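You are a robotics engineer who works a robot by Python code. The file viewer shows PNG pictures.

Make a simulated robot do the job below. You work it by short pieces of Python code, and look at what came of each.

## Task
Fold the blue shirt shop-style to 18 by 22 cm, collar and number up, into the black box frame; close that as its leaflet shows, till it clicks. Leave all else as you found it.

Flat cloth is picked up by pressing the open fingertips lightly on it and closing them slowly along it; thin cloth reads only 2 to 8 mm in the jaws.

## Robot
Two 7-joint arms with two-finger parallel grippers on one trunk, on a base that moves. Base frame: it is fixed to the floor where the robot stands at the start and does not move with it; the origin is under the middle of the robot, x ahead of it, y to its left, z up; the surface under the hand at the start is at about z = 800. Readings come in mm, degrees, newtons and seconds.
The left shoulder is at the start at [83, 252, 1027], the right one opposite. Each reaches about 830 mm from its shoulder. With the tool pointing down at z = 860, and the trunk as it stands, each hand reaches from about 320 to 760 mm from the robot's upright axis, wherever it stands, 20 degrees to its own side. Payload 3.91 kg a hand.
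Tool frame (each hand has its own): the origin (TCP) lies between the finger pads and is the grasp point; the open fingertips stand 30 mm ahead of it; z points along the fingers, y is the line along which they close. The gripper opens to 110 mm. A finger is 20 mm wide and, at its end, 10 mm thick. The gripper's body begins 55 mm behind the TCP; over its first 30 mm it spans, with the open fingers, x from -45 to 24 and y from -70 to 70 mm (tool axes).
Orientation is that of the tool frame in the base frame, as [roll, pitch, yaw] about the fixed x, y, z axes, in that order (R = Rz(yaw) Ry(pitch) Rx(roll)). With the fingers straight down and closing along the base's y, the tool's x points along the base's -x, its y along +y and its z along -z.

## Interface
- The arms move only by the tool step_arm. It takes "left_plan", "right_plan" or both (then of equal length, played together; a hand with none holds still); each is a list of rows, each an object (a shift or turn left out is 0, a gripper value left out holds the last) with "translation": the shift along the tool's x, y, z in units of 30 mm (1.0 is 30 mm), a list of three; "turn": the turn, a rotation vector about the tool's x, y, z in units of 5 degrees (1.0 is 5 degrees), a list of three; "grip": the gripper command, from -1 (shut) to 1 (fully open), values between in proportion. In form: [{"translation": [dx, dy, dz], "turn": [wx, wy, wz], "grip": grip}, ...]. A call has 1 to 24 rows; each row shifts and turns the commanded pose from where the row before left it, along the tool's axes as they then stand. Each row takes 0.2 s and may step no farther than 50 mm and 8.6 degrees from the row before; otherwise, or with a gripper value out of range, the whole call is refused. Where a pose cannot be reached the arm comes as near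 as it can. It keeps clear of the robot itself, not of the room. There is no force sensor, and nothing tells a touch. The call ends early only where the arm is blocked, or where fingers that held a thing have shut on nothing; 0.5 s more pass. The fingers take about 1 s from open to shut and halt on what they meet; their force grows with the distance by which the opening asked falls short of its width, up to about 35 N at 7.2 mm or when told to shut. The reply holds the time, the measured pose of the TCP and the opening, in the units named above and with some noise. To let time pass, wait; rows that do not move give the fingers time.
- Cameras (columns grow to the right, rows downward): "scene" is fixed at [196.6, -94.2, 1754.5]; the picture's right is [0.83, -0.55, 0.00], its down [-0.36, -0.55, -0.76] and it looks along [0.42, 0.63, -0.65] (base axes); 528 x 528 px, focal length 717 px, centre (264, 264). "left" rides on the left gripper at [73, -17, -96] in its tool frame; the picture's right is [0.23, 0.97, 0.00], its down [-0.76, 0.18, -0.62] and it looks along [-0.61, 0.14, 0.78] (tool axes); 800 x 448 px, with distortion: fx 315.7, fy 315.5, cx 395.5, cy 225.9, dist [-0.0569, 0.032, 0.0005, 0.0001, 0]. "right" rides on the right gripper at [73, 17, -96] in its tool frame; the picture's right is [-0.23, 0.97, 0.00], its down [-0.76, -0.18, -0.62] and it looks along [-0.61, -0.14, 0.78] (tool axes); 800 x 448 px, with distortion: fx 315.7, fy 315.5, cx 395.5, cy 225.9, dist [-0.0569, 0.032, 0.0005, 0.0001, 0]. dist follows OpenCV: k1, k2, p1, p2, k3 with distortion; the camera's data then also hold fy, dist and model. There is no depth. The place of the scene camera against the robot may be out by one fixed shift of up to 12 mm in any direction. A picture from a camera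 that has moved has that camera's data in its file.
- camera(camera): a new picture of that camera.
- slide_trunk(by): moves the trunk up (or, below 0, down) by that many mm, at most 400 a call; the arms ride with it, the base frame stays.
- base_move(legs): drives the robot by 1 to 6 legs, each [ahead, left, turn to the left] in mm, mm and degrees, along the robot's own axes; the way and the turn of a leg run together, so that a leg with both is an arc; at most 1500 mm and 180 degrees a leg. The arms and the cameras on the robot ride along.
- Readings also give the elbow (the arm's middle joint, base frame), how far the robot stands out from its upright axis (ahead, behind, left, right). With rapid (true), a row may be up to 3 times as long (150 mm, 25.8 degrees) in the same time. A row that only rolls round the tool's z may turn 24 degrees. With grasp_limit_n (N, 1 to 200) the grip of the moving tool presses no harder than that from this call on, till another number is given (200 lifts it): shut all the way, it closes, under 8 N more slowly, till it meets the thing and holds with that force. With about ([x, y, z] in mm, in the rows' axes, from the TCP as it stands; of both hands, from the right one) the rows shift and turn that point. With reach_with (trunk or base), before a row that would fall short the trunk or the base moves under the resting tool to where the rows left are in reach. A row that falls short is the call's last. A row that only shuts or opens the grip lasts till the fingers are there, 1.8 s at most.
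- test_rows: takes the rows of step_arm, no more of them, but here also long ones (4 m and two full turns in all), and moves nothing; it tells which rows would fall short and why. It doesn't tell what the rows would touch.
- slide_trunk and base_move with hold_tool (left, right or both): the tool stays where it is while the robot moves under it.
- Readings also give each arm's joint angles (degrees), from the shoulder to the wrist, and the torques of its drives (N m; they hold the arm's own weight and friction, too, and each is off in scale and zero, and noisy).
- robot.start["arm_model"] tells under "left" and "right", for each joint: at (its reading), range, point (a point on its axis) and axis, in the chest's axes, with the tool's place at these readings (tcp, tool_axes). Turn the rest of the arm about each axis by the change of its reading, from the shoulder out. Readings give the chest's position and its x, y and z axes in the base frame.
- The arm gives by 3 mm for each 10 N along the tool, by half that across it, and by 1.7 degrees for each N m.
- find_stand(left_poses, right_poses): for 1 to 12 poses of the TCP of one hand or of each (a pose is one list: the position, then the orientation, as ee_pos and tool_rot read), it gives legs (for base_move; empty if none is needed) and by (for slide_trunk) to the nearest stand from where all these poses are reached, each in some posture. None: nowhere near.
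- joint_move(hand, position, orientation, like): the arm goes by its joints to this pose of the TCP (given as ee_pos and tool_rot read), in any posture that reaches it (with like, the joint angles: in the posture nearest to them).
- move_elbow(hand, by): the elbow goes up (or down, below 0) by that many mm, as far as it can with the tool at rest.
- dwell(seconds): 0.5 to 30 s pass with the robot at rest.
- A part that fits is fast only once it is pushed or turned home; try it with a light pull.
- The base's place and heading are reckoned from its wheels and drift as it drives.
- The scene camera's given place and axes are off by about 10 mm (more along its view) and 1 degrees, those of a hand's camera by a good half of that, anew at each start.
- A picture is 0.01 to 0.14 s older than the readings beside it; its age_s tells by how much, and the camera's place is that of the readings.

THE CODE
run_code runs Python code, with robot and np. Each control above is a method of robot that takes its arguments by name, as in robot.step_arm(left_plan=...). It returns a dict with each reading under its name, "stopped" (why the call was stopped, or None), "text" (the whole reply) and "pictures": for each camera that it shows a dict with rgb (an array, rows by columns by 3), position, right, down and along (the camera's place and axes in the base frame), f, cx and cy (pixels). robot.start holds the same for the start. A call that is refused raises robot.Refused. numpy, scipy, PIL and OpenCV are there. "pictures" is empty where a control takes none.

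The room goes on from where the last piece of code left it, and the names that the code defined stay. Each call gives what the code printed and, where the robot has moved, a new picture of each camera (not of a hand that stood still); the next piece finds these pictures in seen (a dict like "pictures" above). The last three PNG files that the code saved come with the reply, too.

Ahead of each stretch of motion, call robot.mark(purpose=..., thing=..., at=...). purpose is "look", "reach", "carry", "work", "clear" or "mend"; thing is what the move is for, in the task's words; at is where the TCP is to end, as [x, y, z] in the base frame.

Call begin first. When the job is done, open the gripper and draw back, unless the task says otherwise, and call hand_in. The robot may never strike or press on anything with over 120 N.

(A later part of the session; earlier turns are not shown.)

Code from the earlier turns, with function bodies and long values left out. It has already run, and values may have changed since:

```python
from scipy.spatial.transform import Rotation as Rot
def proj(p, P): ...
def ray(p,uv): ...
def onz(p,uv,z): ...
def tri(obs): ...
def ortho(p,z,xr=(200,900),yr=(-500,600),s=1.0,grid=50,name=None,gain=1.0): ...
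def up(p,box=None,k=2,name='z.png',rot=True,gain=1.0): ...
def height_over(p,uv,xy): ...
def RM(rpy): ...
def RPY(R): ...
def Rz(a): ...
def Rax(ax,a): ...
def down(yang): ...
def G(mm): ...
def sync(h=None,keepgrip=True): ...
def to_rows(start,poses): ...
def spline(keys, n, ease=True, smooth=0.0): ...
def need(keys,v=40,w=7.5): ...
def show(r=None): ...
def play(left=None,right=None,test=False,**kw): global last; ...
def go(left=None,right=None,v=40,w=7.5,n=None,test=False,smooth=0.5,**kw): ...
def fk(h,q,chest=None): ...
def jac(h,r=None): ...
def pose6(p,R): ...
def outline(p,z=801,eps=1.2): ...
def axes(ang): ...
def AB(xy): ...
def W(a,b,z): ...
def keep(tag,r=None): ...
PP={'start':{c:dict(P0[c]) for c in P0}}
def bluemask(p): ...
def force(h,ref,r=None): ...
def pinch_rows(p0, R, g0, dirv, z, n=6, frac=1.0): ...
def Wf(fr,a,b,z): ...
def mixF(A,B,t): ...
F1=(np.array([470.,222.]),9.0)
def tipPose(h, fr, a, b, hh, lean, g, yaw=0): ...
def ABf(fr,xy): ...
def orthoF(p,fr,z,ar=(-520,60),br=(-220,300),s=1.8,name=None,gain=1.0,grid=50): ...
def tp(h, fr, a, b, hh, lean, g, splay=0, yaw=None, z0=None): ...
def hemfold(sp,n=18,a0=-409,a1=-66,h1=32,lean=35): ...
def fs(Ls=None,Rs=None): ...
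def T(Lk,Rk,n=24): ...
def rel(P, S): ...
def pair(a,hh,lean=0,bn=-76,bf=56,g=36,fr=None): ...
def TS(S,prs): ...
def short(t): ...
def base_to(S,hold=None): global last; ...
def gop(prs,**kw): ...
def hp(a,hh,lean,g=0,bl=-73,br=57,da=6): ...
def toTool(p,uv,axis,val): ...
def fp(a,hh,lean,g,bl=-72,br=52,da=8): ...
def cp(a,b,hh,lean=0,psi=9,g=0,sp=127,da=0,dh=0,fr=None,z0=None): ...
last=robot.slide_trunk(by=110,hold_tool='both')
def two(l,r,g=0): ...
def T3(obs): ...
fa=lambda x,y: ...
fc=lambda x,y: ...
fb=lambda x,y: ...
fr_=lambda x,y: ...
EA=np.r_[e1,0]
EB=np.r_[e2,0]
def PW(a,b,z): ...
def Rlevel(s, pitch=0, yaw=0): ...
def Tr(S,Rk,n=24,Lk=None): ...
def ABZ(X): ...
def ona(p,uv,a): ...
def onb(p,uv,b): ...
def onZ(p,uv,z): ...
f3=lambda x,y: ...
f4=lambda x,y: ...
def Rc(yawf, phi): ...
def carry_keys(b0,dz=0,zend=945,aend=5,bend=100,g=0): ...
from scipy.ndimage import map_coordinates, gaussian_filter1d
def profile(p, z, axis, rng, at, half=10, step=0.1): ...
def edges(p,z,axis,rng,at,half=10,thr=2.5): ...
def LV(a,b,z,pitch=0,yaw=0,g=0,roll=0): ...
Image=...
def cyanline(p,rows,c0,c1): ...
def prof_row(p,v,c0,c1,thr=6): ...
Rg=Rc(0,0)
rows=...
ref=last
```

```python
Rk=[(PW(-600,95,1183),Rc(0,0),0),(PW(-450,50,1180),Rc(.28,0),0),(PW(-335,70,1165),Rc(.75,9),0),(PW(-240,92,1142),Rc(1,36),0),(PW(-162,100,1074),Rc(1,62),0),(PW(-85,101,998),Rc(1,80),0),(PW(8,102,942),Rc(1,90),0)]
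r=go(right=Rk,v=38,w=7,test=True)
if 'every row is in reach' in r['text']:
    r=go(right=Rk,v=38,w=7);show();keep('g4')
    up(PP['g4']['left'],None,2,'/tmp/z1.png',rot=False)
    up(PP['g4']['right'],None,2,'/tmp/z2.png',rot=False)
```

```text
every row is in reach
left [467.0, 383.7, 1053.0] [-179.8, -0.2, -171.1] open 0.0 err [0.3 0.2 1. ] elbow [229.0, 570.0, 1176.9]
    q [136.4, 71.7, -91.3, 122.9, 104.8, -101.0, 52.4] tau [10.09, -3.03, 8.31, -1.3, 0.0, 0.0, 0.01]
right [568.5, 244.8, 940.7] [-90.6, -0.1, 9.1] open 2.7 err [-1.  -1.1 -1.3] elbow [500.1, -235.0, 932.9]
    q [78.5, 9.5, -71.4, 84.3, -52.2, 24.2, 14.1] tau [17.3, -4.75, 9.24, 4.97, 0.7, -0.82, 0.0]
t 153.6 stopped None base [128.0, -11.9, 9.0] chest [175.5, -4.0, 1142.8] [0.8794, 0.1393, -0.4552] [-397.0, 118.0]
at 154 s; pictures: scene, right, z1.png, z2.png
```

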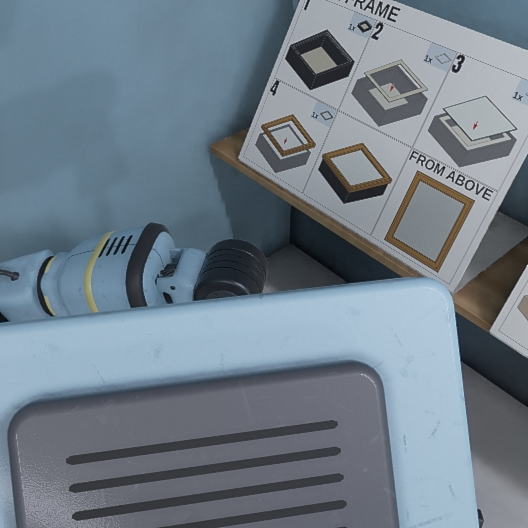

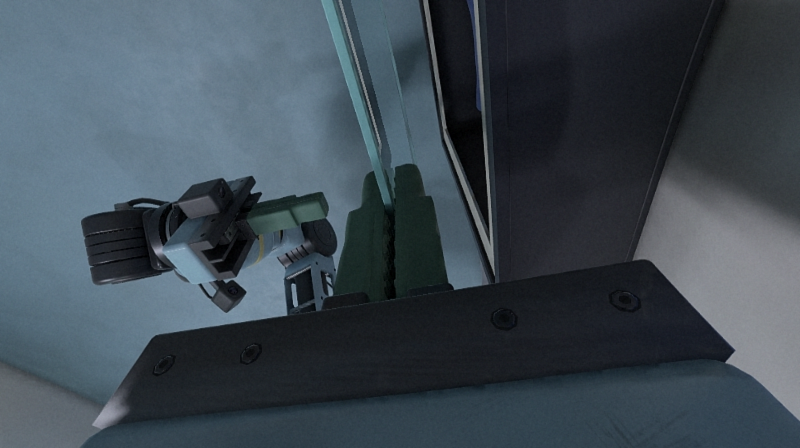

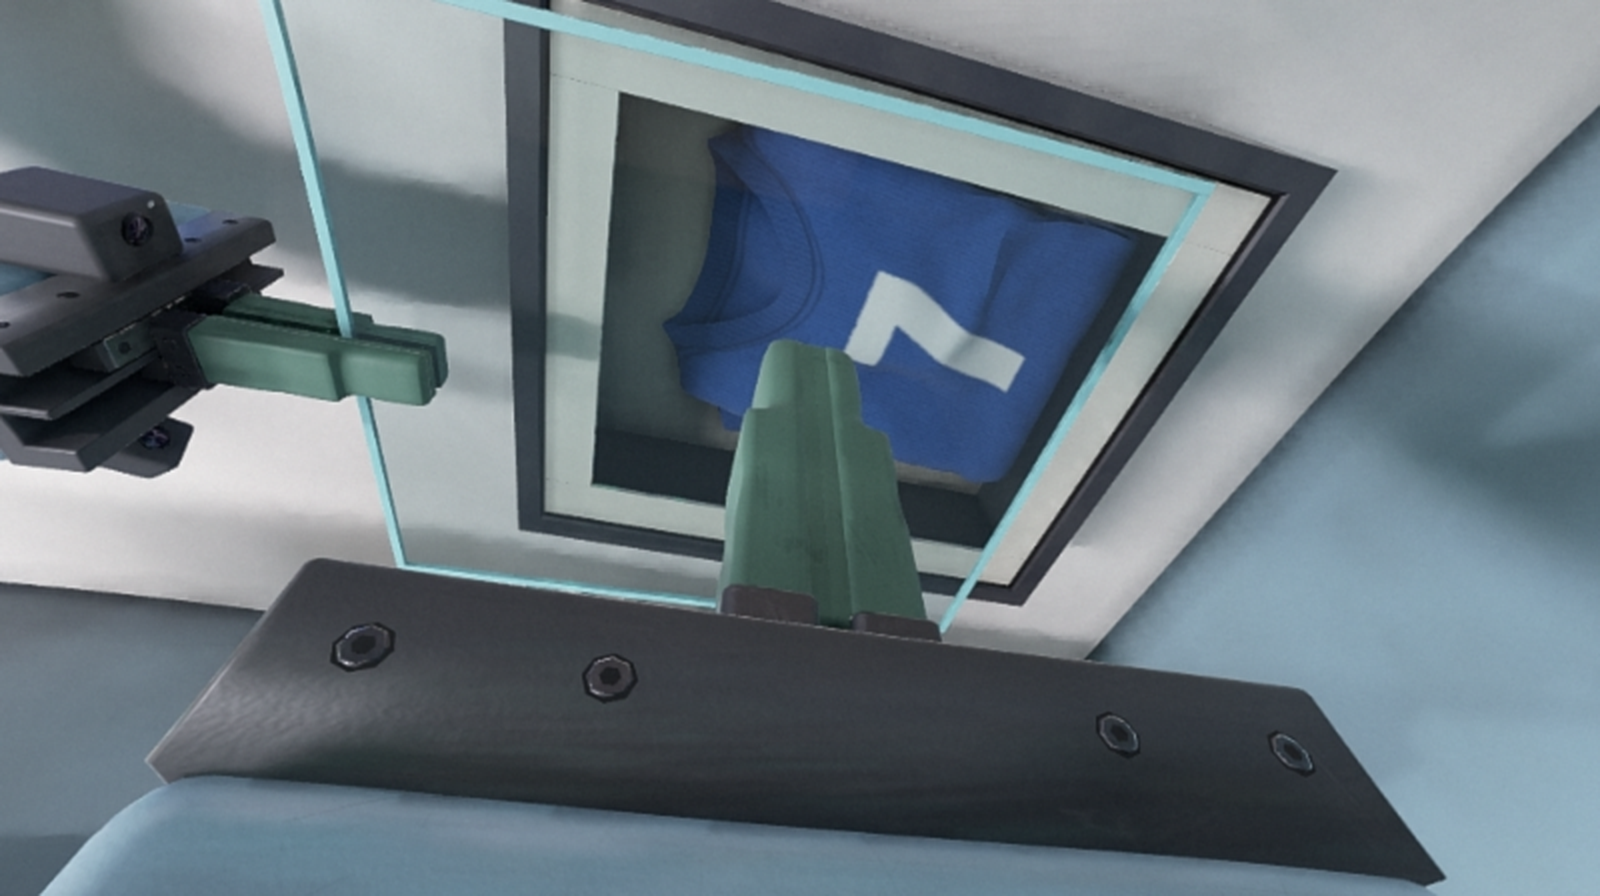

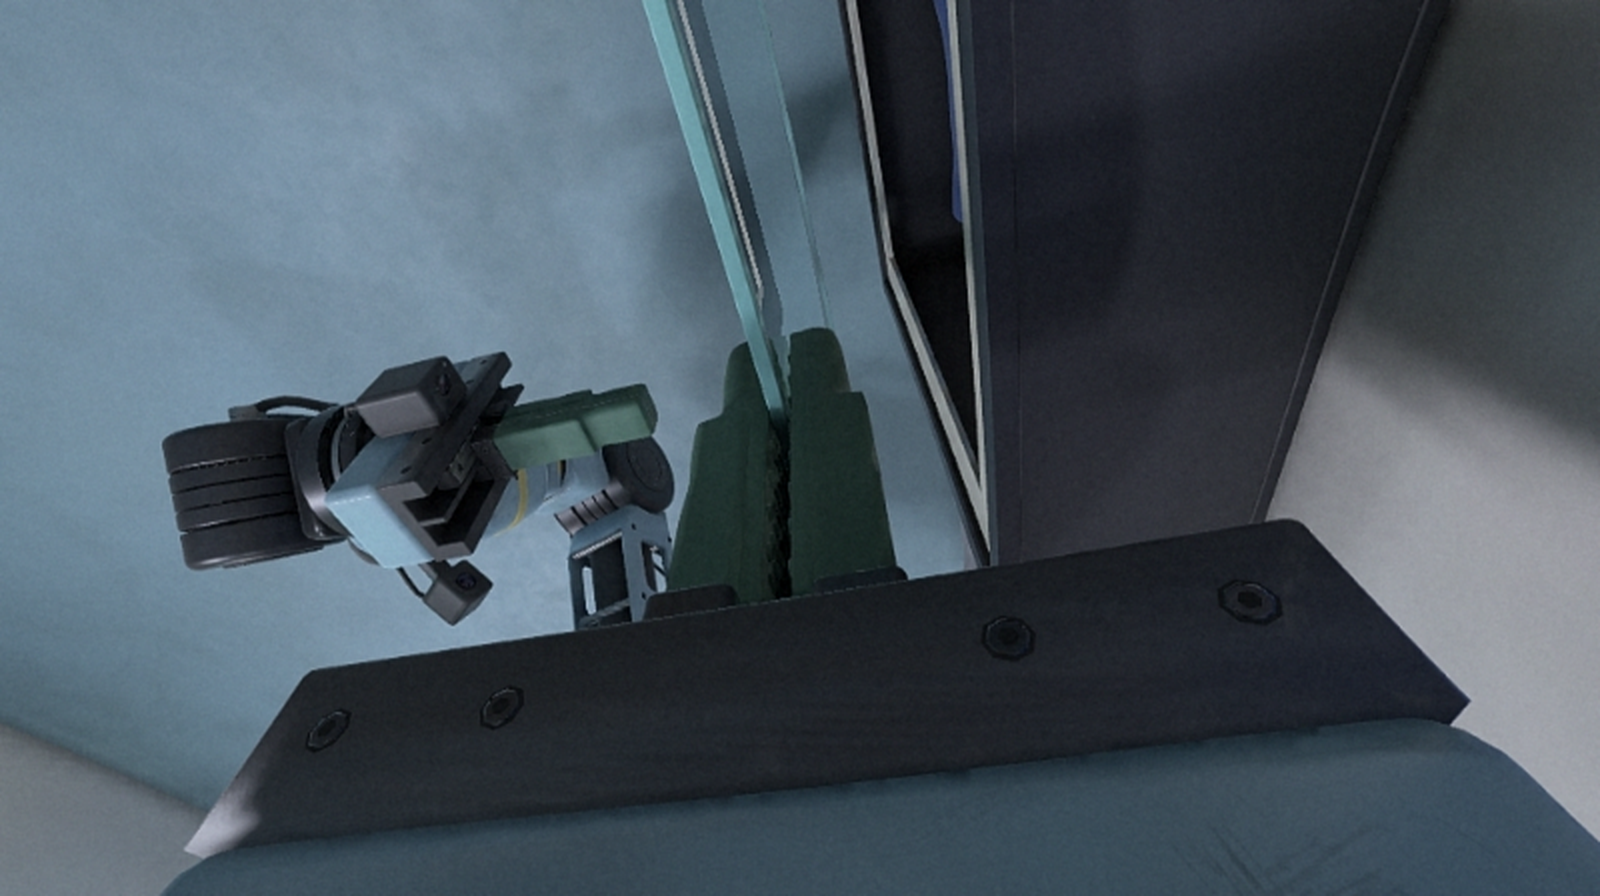

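```python
from scipy.optimize import least_squares
import cv2
def cyanpts(p,thr=165):
    im=p['rgb'].astype(int);m=(im[...,2]>thr)&(im[...,1]>thr)&(im[...,1]-im[...,0]>38)&(im[...,2]-im[...,1]<22)
    v,u=np.nonzero(m);return np.stack([u,v],1).astype(float),m
def rect_edges(x,L,W):
    R=Rot.from_euler('xyz',x[3:6],degrees=True).as_matrix()
    C=np.array([[0,-W/2,0],[0,W/2,0],[L,W/2,0],[L,-W/2,0]])@R.T+x[:3]
    return C
def toABZ(P): 
    P=np.atleast_2d(P);return np.array([ABZ(q) for q in P])
def fitpane(p,x0,L=288,W=249,uv=None,fix=None):
    if uv is None: uv,_=cyanpts(p)
    D=ray(p,uv);D=D/np.linalg.norm(D,axis=1)[:,None];D=np.stack([D@EA,D@EB,D[:,2]],1);O=np.array(ABZ(p['position']))
    def res(x):
        C=rect_edges(x,L,W);E=[]
        for i in range(4):
            n=np.cross(C[i]-O,C[(i+1)%4]-O);n/=np.linalg.norm(n);E.append(D@n*315)
        E=np.array(E);return E[np.abs(E).argmin(0),np.arange(len(D))]
    s=least_squares(res,x0,loss='soft_l1',f_scale=2.5,x_scale=[1,1,1,.3,.3,.3])
    s=least_squares(res,s.x,loss='huber',f_scale=3.5,x_scale=[1,1,1,.3,.3,.3])
    return s.x,np.std(s.fun),rect_edges(s.x,L,W)
p=PP['g4']['left'];uv,m=cyanpts(p);print(len(uv))
Image.fromarray((m*255).astype(np.uint8)).save('/tmp/z1.png')
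for L,W in ((288,249),(288,248),(287,249),(286,246),(290,250)):
    x,s,C=fitpane(p,np.array([6,100,937,0,1.5,0.]),L,W);print(L,W,np.round(x,2),round(s,2),np.round(C,1).tolist())
pr=PP['g4']['right']
for uv_ in ((383,0),(400,85),(414,160)): print('far edge',toTool(pr,uv_,2,286))
for uv_ in ((327,0),(355,100),(381,190)): print('near edge',toTool(pr,uv_,1,0))
print(ABZ(last['right_ee_pos']))
```

```text
4840
288 249 [  5.6 102.6 939.    0.1   1.7  -0.4] 1.25 [[4.8, -21.9, 938.7], [6.5, 227.1, 939.2], [294.3, 225.2, 930.8], [292.6, -23.8, 930.3]]
288 248 [  6.1 102.  939.9   0.2   2.   -0.4] 1.24 [[5.3, -22.0, 939.4], [6.9, 226.0, 940.3], [294.7, 224.3, 930.3], [293.2, -23.7, 929.5]]
287 249 [  5.7 102.6 939.    0.    1.4  -0.4] 1.25 [[4.8, -21.9, 938.9], [6.6, 227.1, 939.0], [293.5, 225.0, 931.9], [291.7, -24.0, 931.7]]
286 246 [  7.2 100.8 941.5   0.2   2.1  -0.3] 1.24 [[6.4, -22.2, 941.1], [8.0, 223.8, 942.0], [293.8, 222.1, 931.7], [292.3, -23.9, 930.8]]
290 250 [  5.  103.3 938.2   0.2   1.9  -0.4] 1.24 [[4.2, -21.7, 937.8], [5.8, 228.3, 938.6], [295.7, 226.4, 928.9], [294.1, -23.6, 928.2]]
far edge [ 59.8   1.8 286. ]
far edge [-23.6   0.4 286. ]
far edge [-120.9   -2.4  286. ]
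near edge [72.6  0.   2.1]
near edge [47.6  0.  -1.2]
near edge [17.2  0.  -3.7]
[  7.1 100.9 940.7]
at 154 s; pictures: z1.png
```

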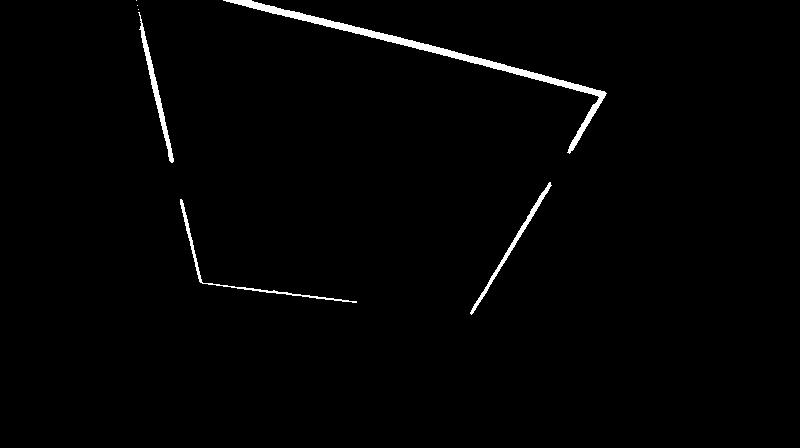

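```python
p=PP['g1']['left']
for a in (90,130,290,330):
    print('a',a,'near',edges(p,888,'b',(-55,15),a,8),'far',edges(p,888,'b',(190,260),a,8))
for b in (0,100,170):
    print('b',b,'near',edges(p,888,'a',(35,105),b,8),'far',edges(p,888,'a',(310,385),b,8))
print(ABZ(p['position']))
orthoF(p,F1,888,(20,400),(-70,270),3.2,'/tmp/z1.png',1.3,50)
```

```text
a 90 near [(-25.8, -108), (-24.2, 92), (-21.6, 4), (0.7, -52)] far [(198.9, 24), (224.9, -56), (228.6, 13), (244.1, 40), (256.4, -4)]
a 130 near [(-34.8, -56), (-26.5, -10), (-23.9, 95), (-21.1, 4), (1.0, -104)] far [(196.9, 37), (199.0, 32), (224.8, -57), (228.4, 10), (243.9, 40), (259.0, -4)]
a 290 near [(-42.0, -5), (-40.4, -6), (-37.6, -42), (-24.2, -14), (-22.5, 96), (-19.5, 3), (2.2, -78), (4.6, -17), (6.2, 28)] far [(196.9, 42), (217.4, -5), (219.4, -4), (224.5, -30), (228.2, 3)]
a 330 near [(-38.8, -22), (-37.4, -41), (-23.9, -15), (-22.1, 93), (-19.1, 3), (2.2, -11)] far [(224.5, -43), (228.4, 5), (243.0, 34)]
b 0 near [] far []
b 100 near [] far [(364.8, 6), (366.8, -5), (368.8, 2), (370.5, -4), (374.4, -2)]
b 170 near [(86.1, -3)] far []
[ 143.6  -50.  1148.6]
at 154 s; pictures: z1.png
```

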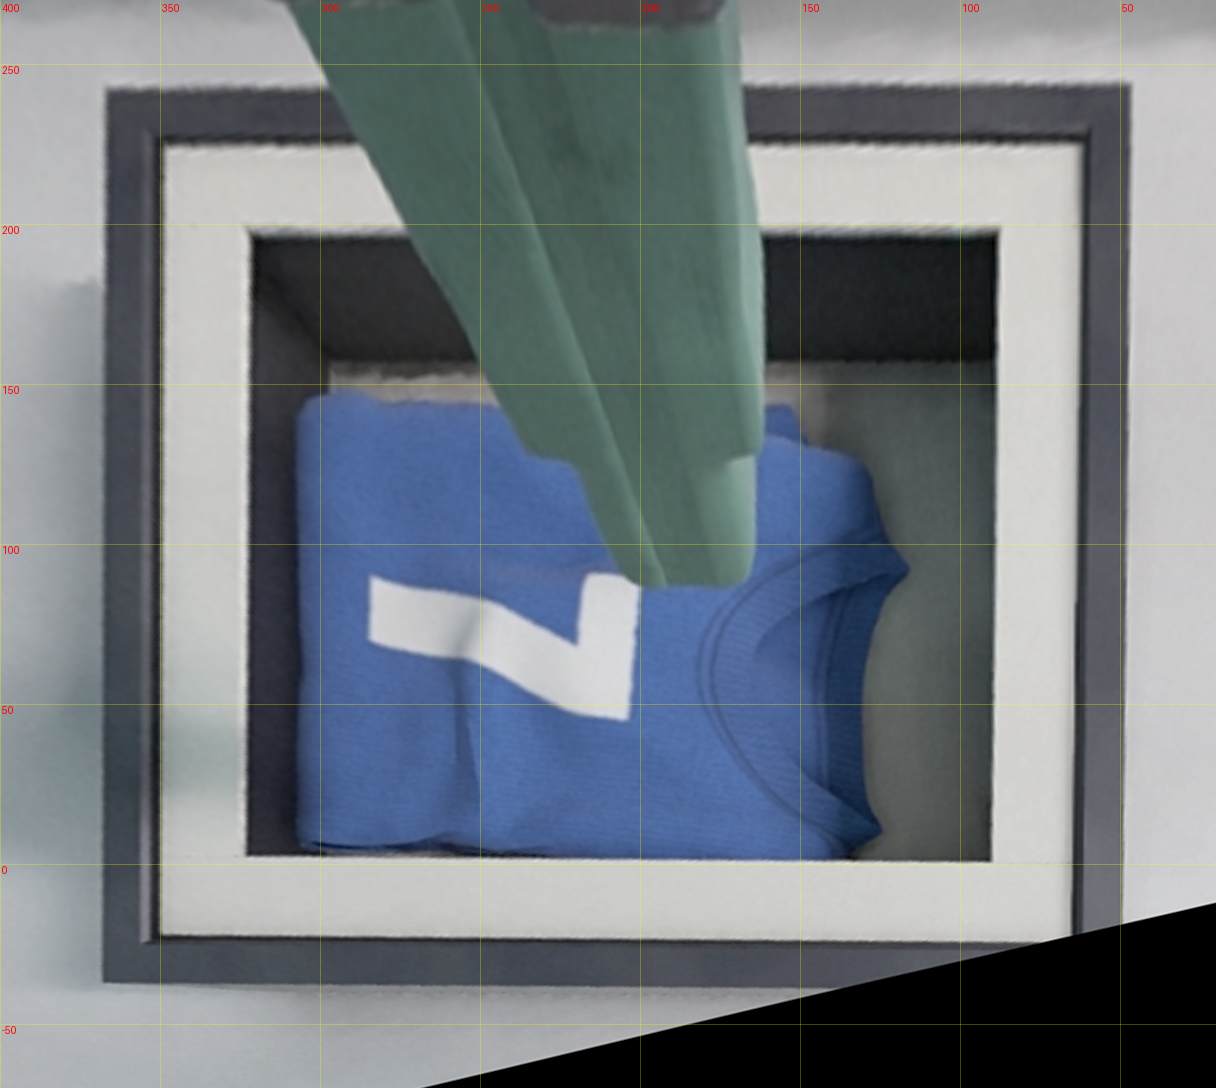

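```python
r=go(right=[LV(16,99.6,904,0,0.85)],v=16);show();keep('g5')
p=PP['g5']['left']
x,s,C=fitpane(p,np.array([14,100,901,0,1.5,0.4]),288,249);print(np.round(x,2),round(s,2),np.round(C,1).tolist())
print(ABZ(last['right_ee_pos']))
up(p,(150,0,720,330),3,'/tmp/z1.png',rot=False)
```

```text
left [466.9, 383.9, 1052.9] [-179.8, -0.2, -171.1] open 0.0 err [0.2 0.4 0.9] elbow [229.0, 570.0, 1176.9]
    q [136.4, 71.8, -91.3, 122.9, 104.8, -101.0, 52.4] tau [10.6, -3.54, 8.25, -1.28, 0.0, -0.03, 0.02]
right [565.2, 252.1, 902.8] [-90.2, 0.1, 9.7] open 2.7 err [-0.7 -1.3 -1.2] elbow [477.9, -219.9, 908.9]
    q [73.0, 6.3, -68.5, 78.4, -51.4, 28.5, 6.4] tau [17.16, -6.54, 7.64, 5.79, 0.77, -0.66, 0.14]
t 155.0 stopped None base [128.1, -11.8, 9.0] chest [175.5, -3.9, 1142.7] [0.8794, 0.1393, -0.4552] [-397.0, 118.0]
[ 13.4 100.4 901.6  -0.    1.4  -1. ] 1.08 [[11.3, -24.1, 901.7], [15.6, 224.9, 901.6], [303.4, 220.0, 894.8], [299.2, -29.0, 894.9]]
[ 14.8  98.7 902.8]
at 155 s; pictures: scene, right, z1.png
```

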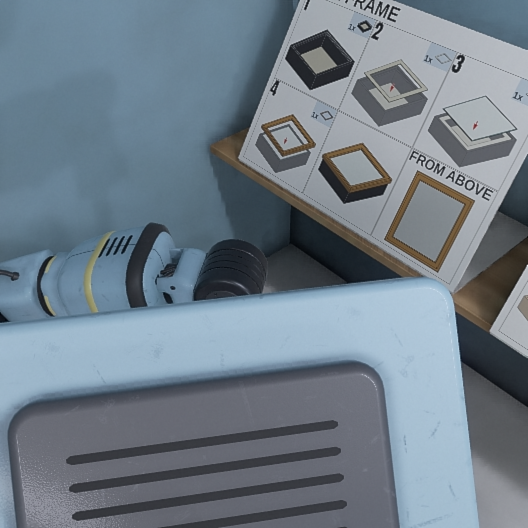

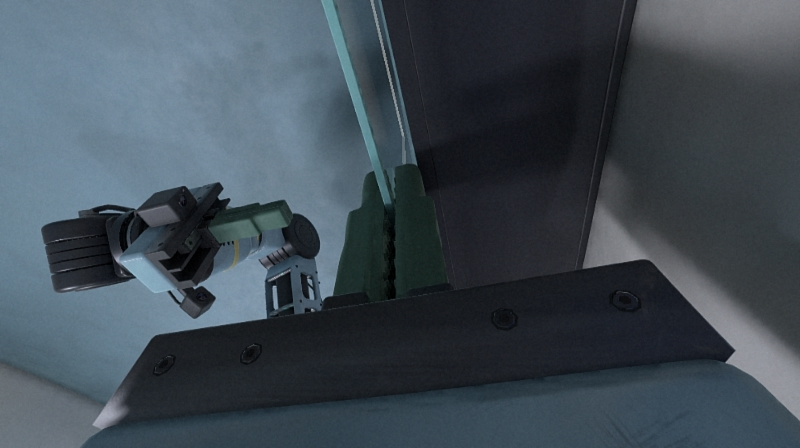

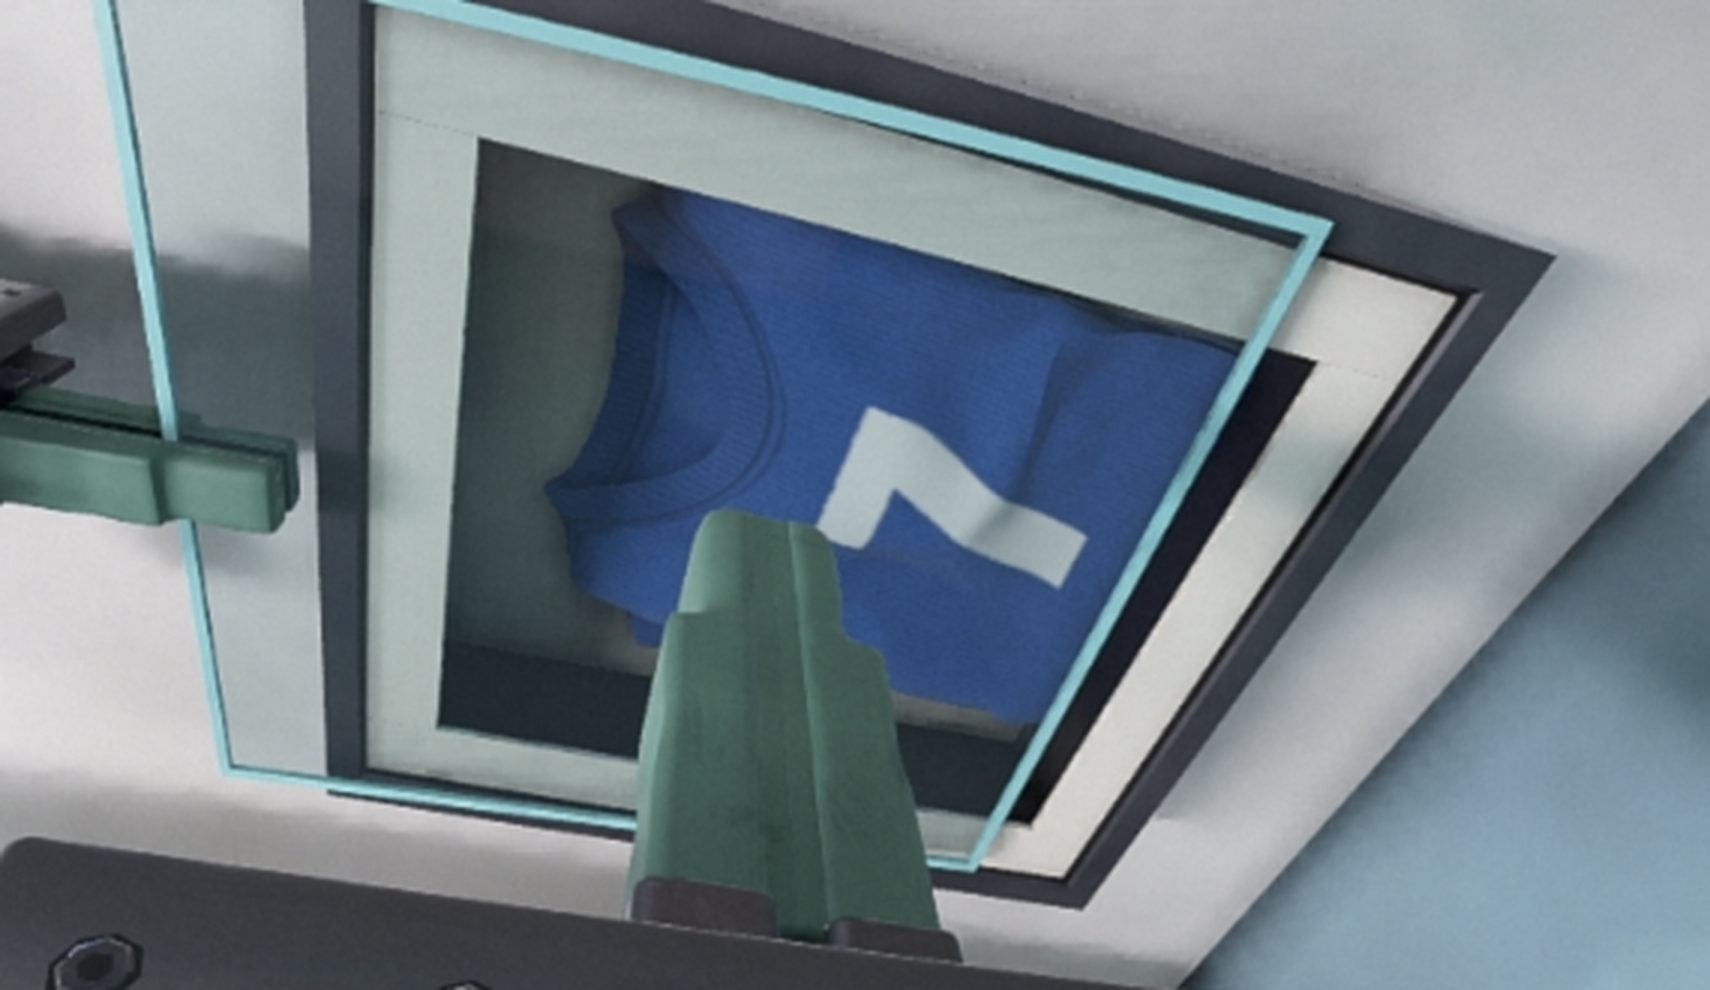

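```python
r=play(right=[LV(16.3,99.5,903.3,0,-0.1),LV(16.6,99.4,902.3,0,-0.95)]);show();keep('g6')
p=PP['g6']['left']
x,s,C=fitpane(p,np.array([14,100,901,0,1.5,0.4]),288,249);print(np.round(x,2),round(s,2),np.round(C,1).tolist())
print(ABZ(last['right_ee_pos']))
up(p,(150,0,720,330),3,'/tmp/z1.png',rot=False)
```

```text
left [466.9, 383.8, 1052.9] [-179.8, -0.2, -171.1] open 0.0 err [0.2 0.3 0.9] elbow [229.0, 570.0, 1176.9]
    q [136.4, 71.8, -91.3, 122.9, 104.8, -101.0, 52.4] tau [10.58, -3.48, 8.13, -1.27, 0.0, -0.04, 0.03]
right [564.6, 252.9, 901.9] [-90.0, 0.1, 8.3] open 2.7 err [-1.  -1.  -0.4] elbow [476.9, -222.1, 907.9]
    q [72.6, 6.5, -68.9, 79.3, -52.0, 26.5, 6.8] tau [17.9, -6.93, 7.59, 5.8, 0.69, -0.56, 0.13]
t 156.3 stopped None base [128.1, -11.9, 9.0] chest [175.5, -4.0, 1142.7] [0.8794, 0.1394, -0.4552] [-397.0, 118.0]
[ 14.2 100.  900.5  -0.1   1.2   0.4] 1.08 [[15.1, -24.5, 900.7], [13.3, 224.5, 900.4], [301.2, 226.6, 894.3], [303.0, -22.4, 894.6]]
[ 15.7  98.3 901.9]
at 156 s; pictures: scene, z1.png
```

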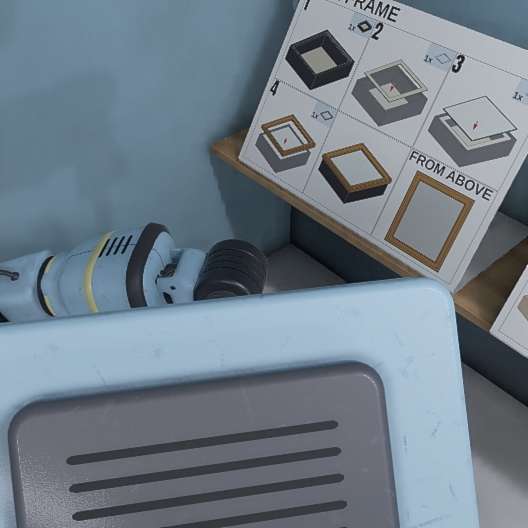

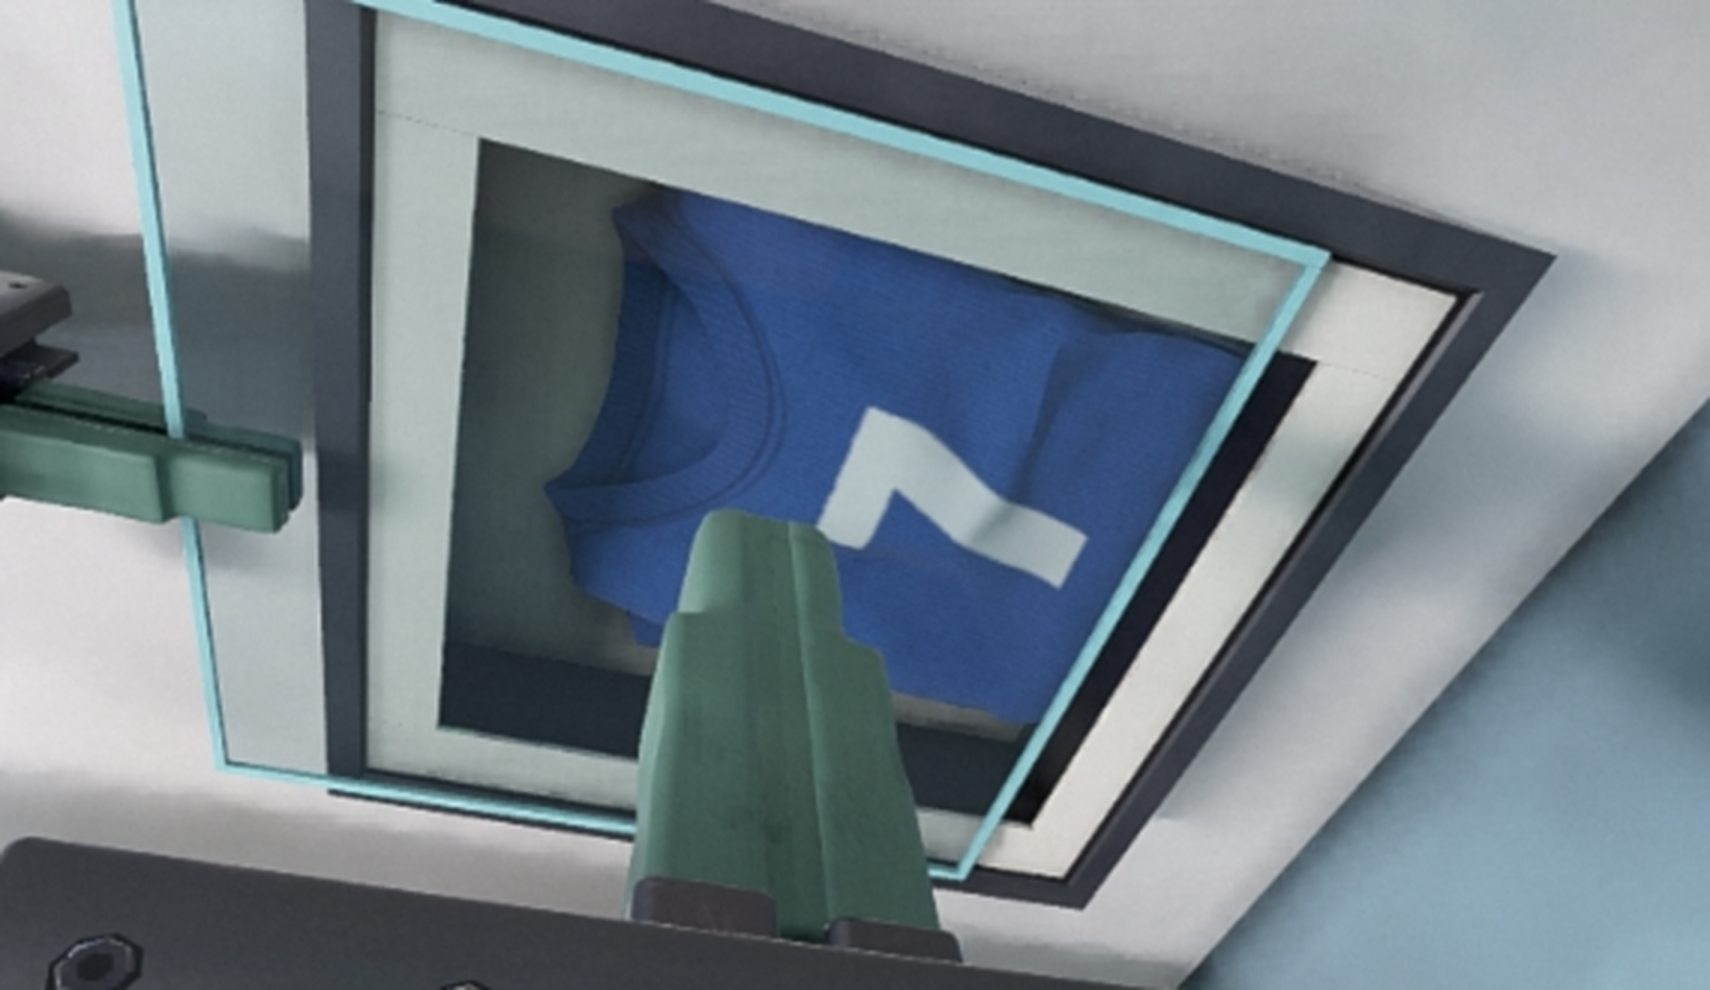

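```python
ref=last
r=play(right=[LV(16.6,99.5,899.5,0.2,-0.95),LV(16.6,99.5,896.8,0.5,-0.95),LV(16.6,99.5,895.3,0.6,-0.95)]);show();keep('g7')
p=PP['g7']['left']
x,s,C=fitpane(p,np.array([14,100,894,0,1.5,0.4]),288,249);print(np.round(x,2),round(s,2),np.round(C,1).tolist())
print(ABZ(last['right_ee_pos']),force('right',ref))
up(p,(150,0,720,330),3,'/tmp/z1.png',rot=False)
up(PP['g7']['right'],(300,0,480,220),5,'/tmp/z2.png',rot=False,gain=1.4)
```

```text
left [467.0, 383.7, 1052.9] [-179.8, -0.2, -171.1] open 0.0 err [0.3 0.2 0.9] elbow [229.0, 570.0, 1176.9]
    q [136.4, 71.8, -91.3, 122.9, 104.8, -101.0, 52.4] tau [10.62, -3.46, 8.3, -1.21, 0.02, -0.06, 0.04]
right [564.9, 252.6, 895.1] [-90.6, 0.1, 8.2] open 2.7 err [-0.8 -1.4 -0.2] elbow [475.9, -221.1, 907.2]
    q [72.4, 6.4, -69.1, 78.7, -52.2, 26.5, 6.5] tau [17.63, -7.02, 7.48, 6.01, 0.65, -0.48, 0.15]
t 157.2 stopped None base [128.1, -11.9, 9.0] chest [175.6, -4.1, 1142.7] [0.8794, 0.1394, -0.4552] [-397.0, 118.0]
[ 13.7 100.3 894.1  -0.    1.8   0.6] 1.08 [[14.9, -24.2, 894.2], [12.5, 224.8, 894.1], [300.3, 227.6, 885.1], [302.7, -21.4, 885.2]]
[ 15.4  98.5 895.1] [ 0.6  0.4 -0. ]
at 157 s; pictures: scene, right, z1.png, z2.png
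```

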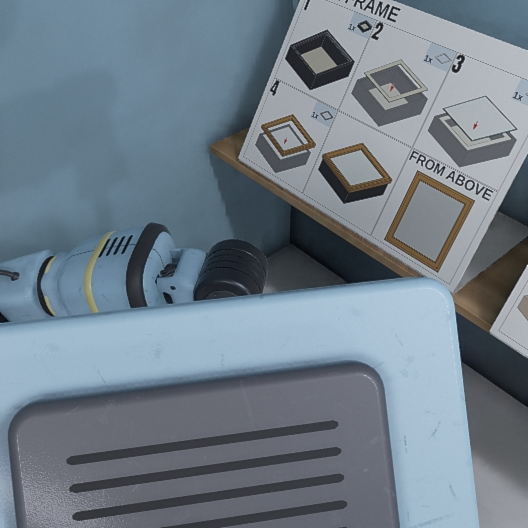

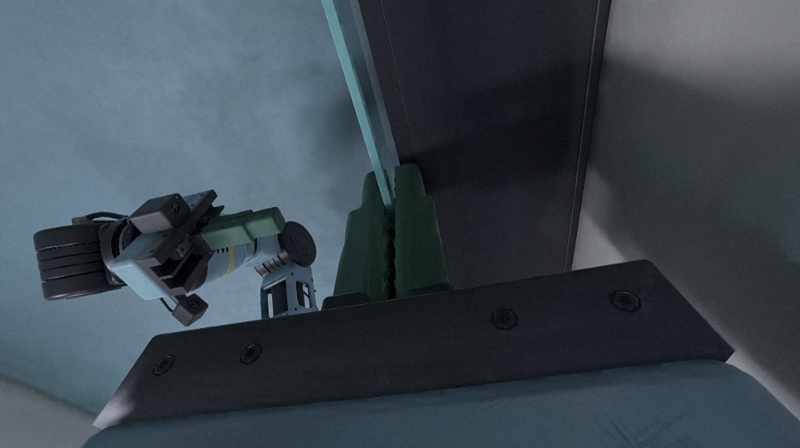

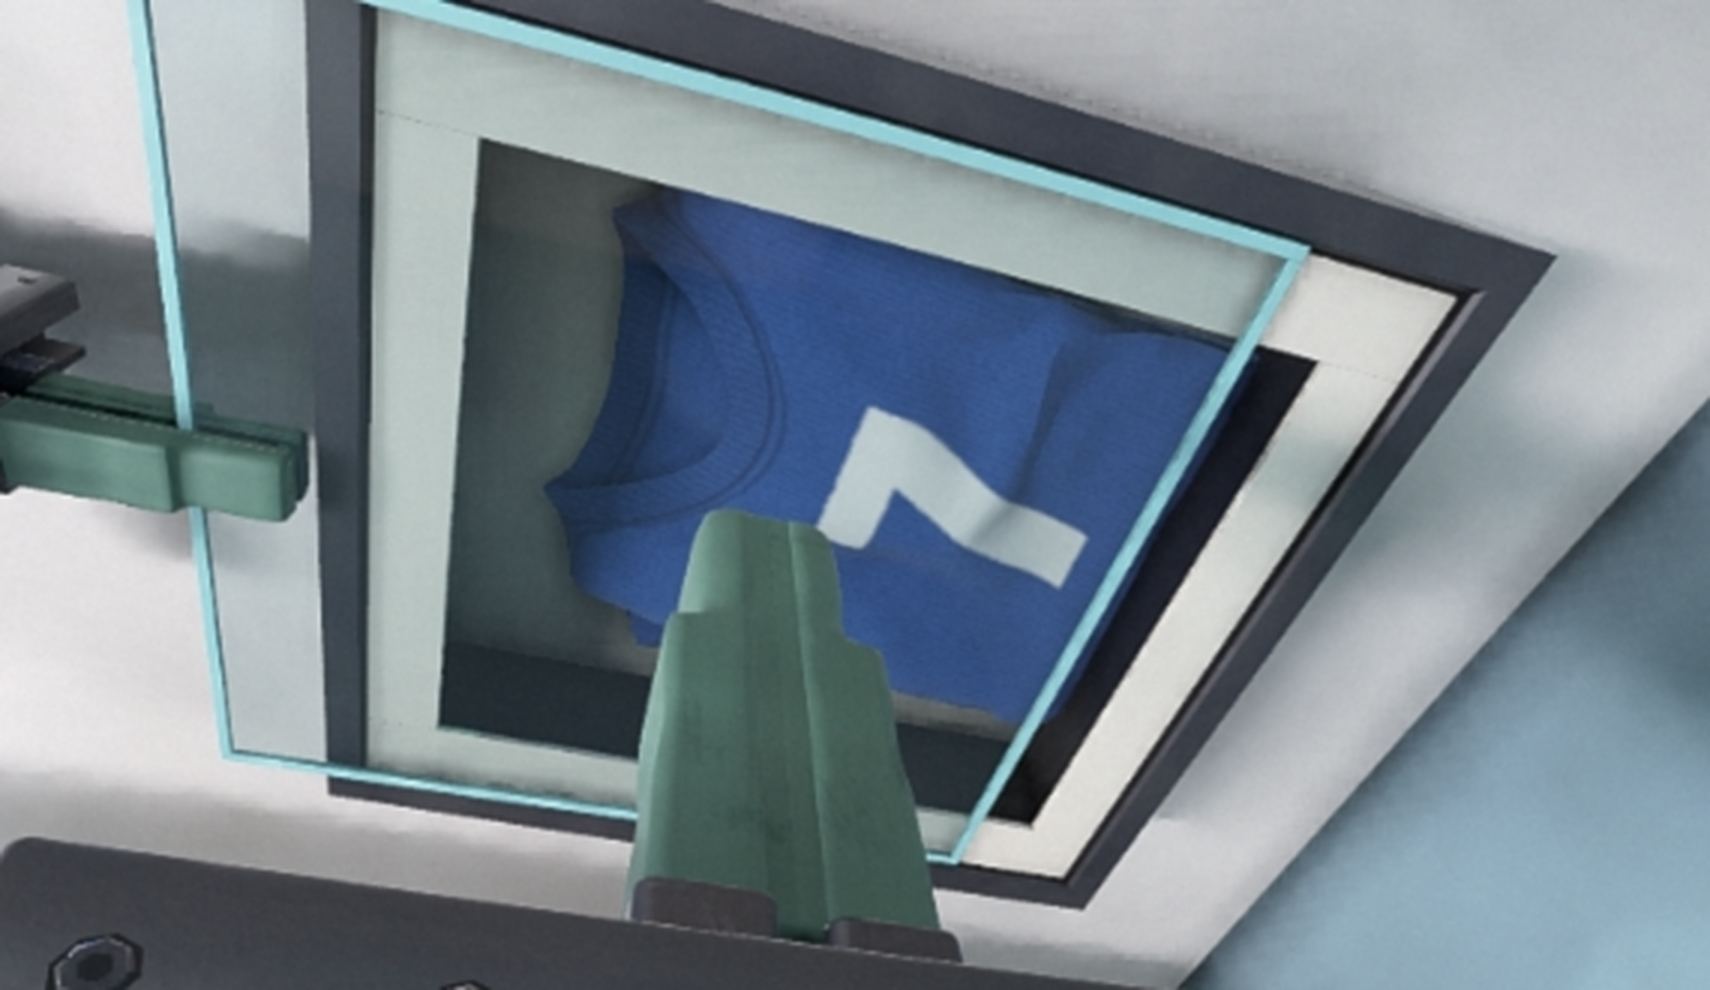

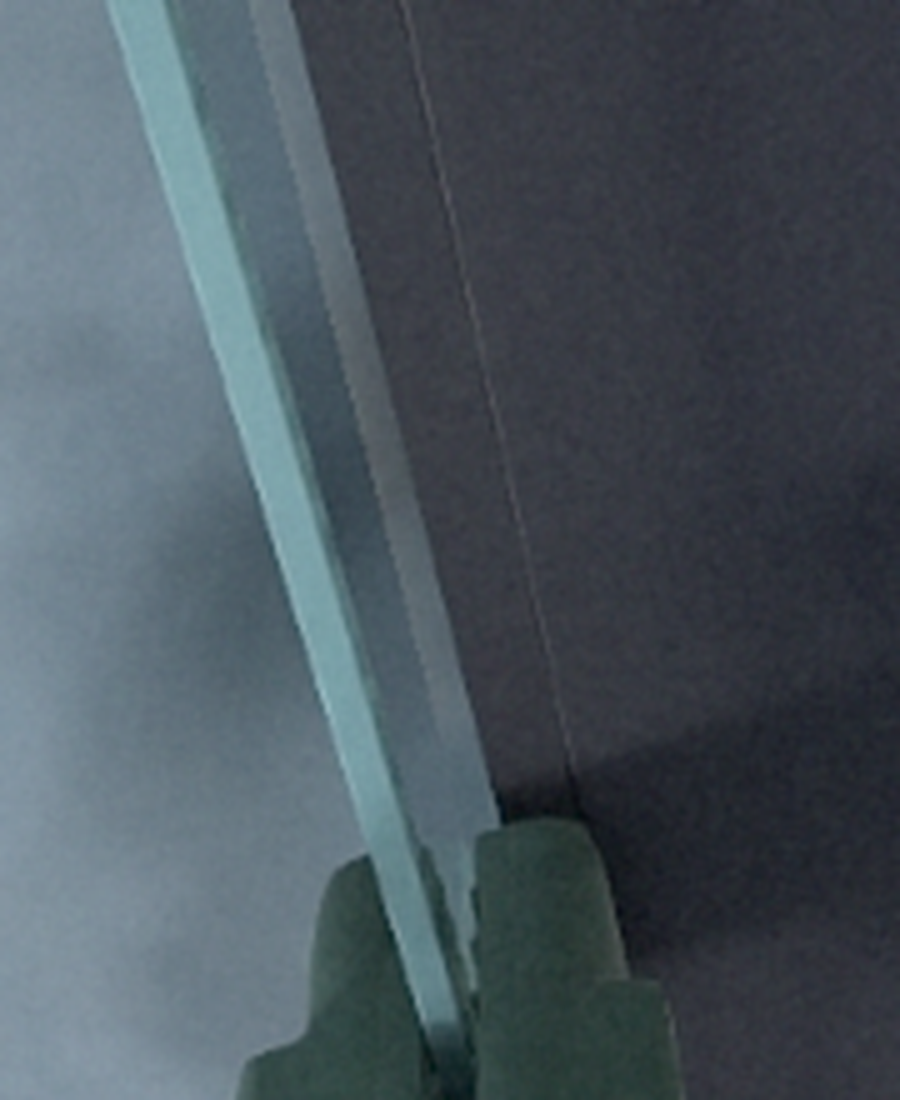

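```python
r=play(right=[LV(16.6,99.5,894.0,0.6,-0.95),LV(16.6,99.5,893.5,0.6,-0.95),LV(16.6,99.5,893.5,0.6,-0.95,8),LV(16.6,99.5,893.5,0.6,-0.95,20)])
robot.mark(purpose="clear",thing="glass pane",at=[float(x) for x in PW(-35,99.5,896)])
r=go(right=[LV(-35,99.5,895.5,0.6,-0.95,20)],v=25);show();keep('g8')
p=PP['g8']['left']
x,s,C=fitpane(p,np.array([14,100,894,0,1.5,0.4]),288,249);print(np.round(x,2),round(s,2),np.round(C,1).tolist())
up(p,(150,0,720,330),3,'/tmp/z1.png',rot=False)
up(PP['g8']['right'],(300,0,480,220),5,'/tmp/z2.png',rot=False,gain=1.4)
```

```text
left [466.8, 383.8, 1053.0] [-179.8, -0.2, -171.1] open 0.0 err [0.1 0.3 1. ] elbow [229.0, 570.0, 1176.9]
    q [136.4, 71.8, -91.3, 122.9, 104.8, -101.0, 52.4] tau [10.74, -3.76, 8.42, -1.25, 0.0, -0.07, 0.05]
right [572.6, 201.8, 895.6] [-90.7, -0.1, 8.0] open 20.5 err [-1.2 -1.2  0.1] elbow [474.8, -269.1, 905.1]
    q [71.1, 14.5, -67.7, 85.9, -51.2, 27.9, 7.0] tau [15.34, -3.83, 7.4, 4.16, 0.5, -0.37, 0.02]
t 160.3 stopped None base [128.1, -11.8, 9.0] chest [175.4, -4.1, 1142.7] [0.8795, 0.1394, -0.4551] [-397.0, 118.0]
[ 13.7 100.1 891.3   0.2   1.4   0.7] 0.98 [[15.1, -24.4, 890.8], [12.2, 224.6, 891.7], [300.1, 228.0, 884.6], [303.0, -21.0, 883.7]]
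at 160 s; pictures: scene, right, z1.png, z2.png
```

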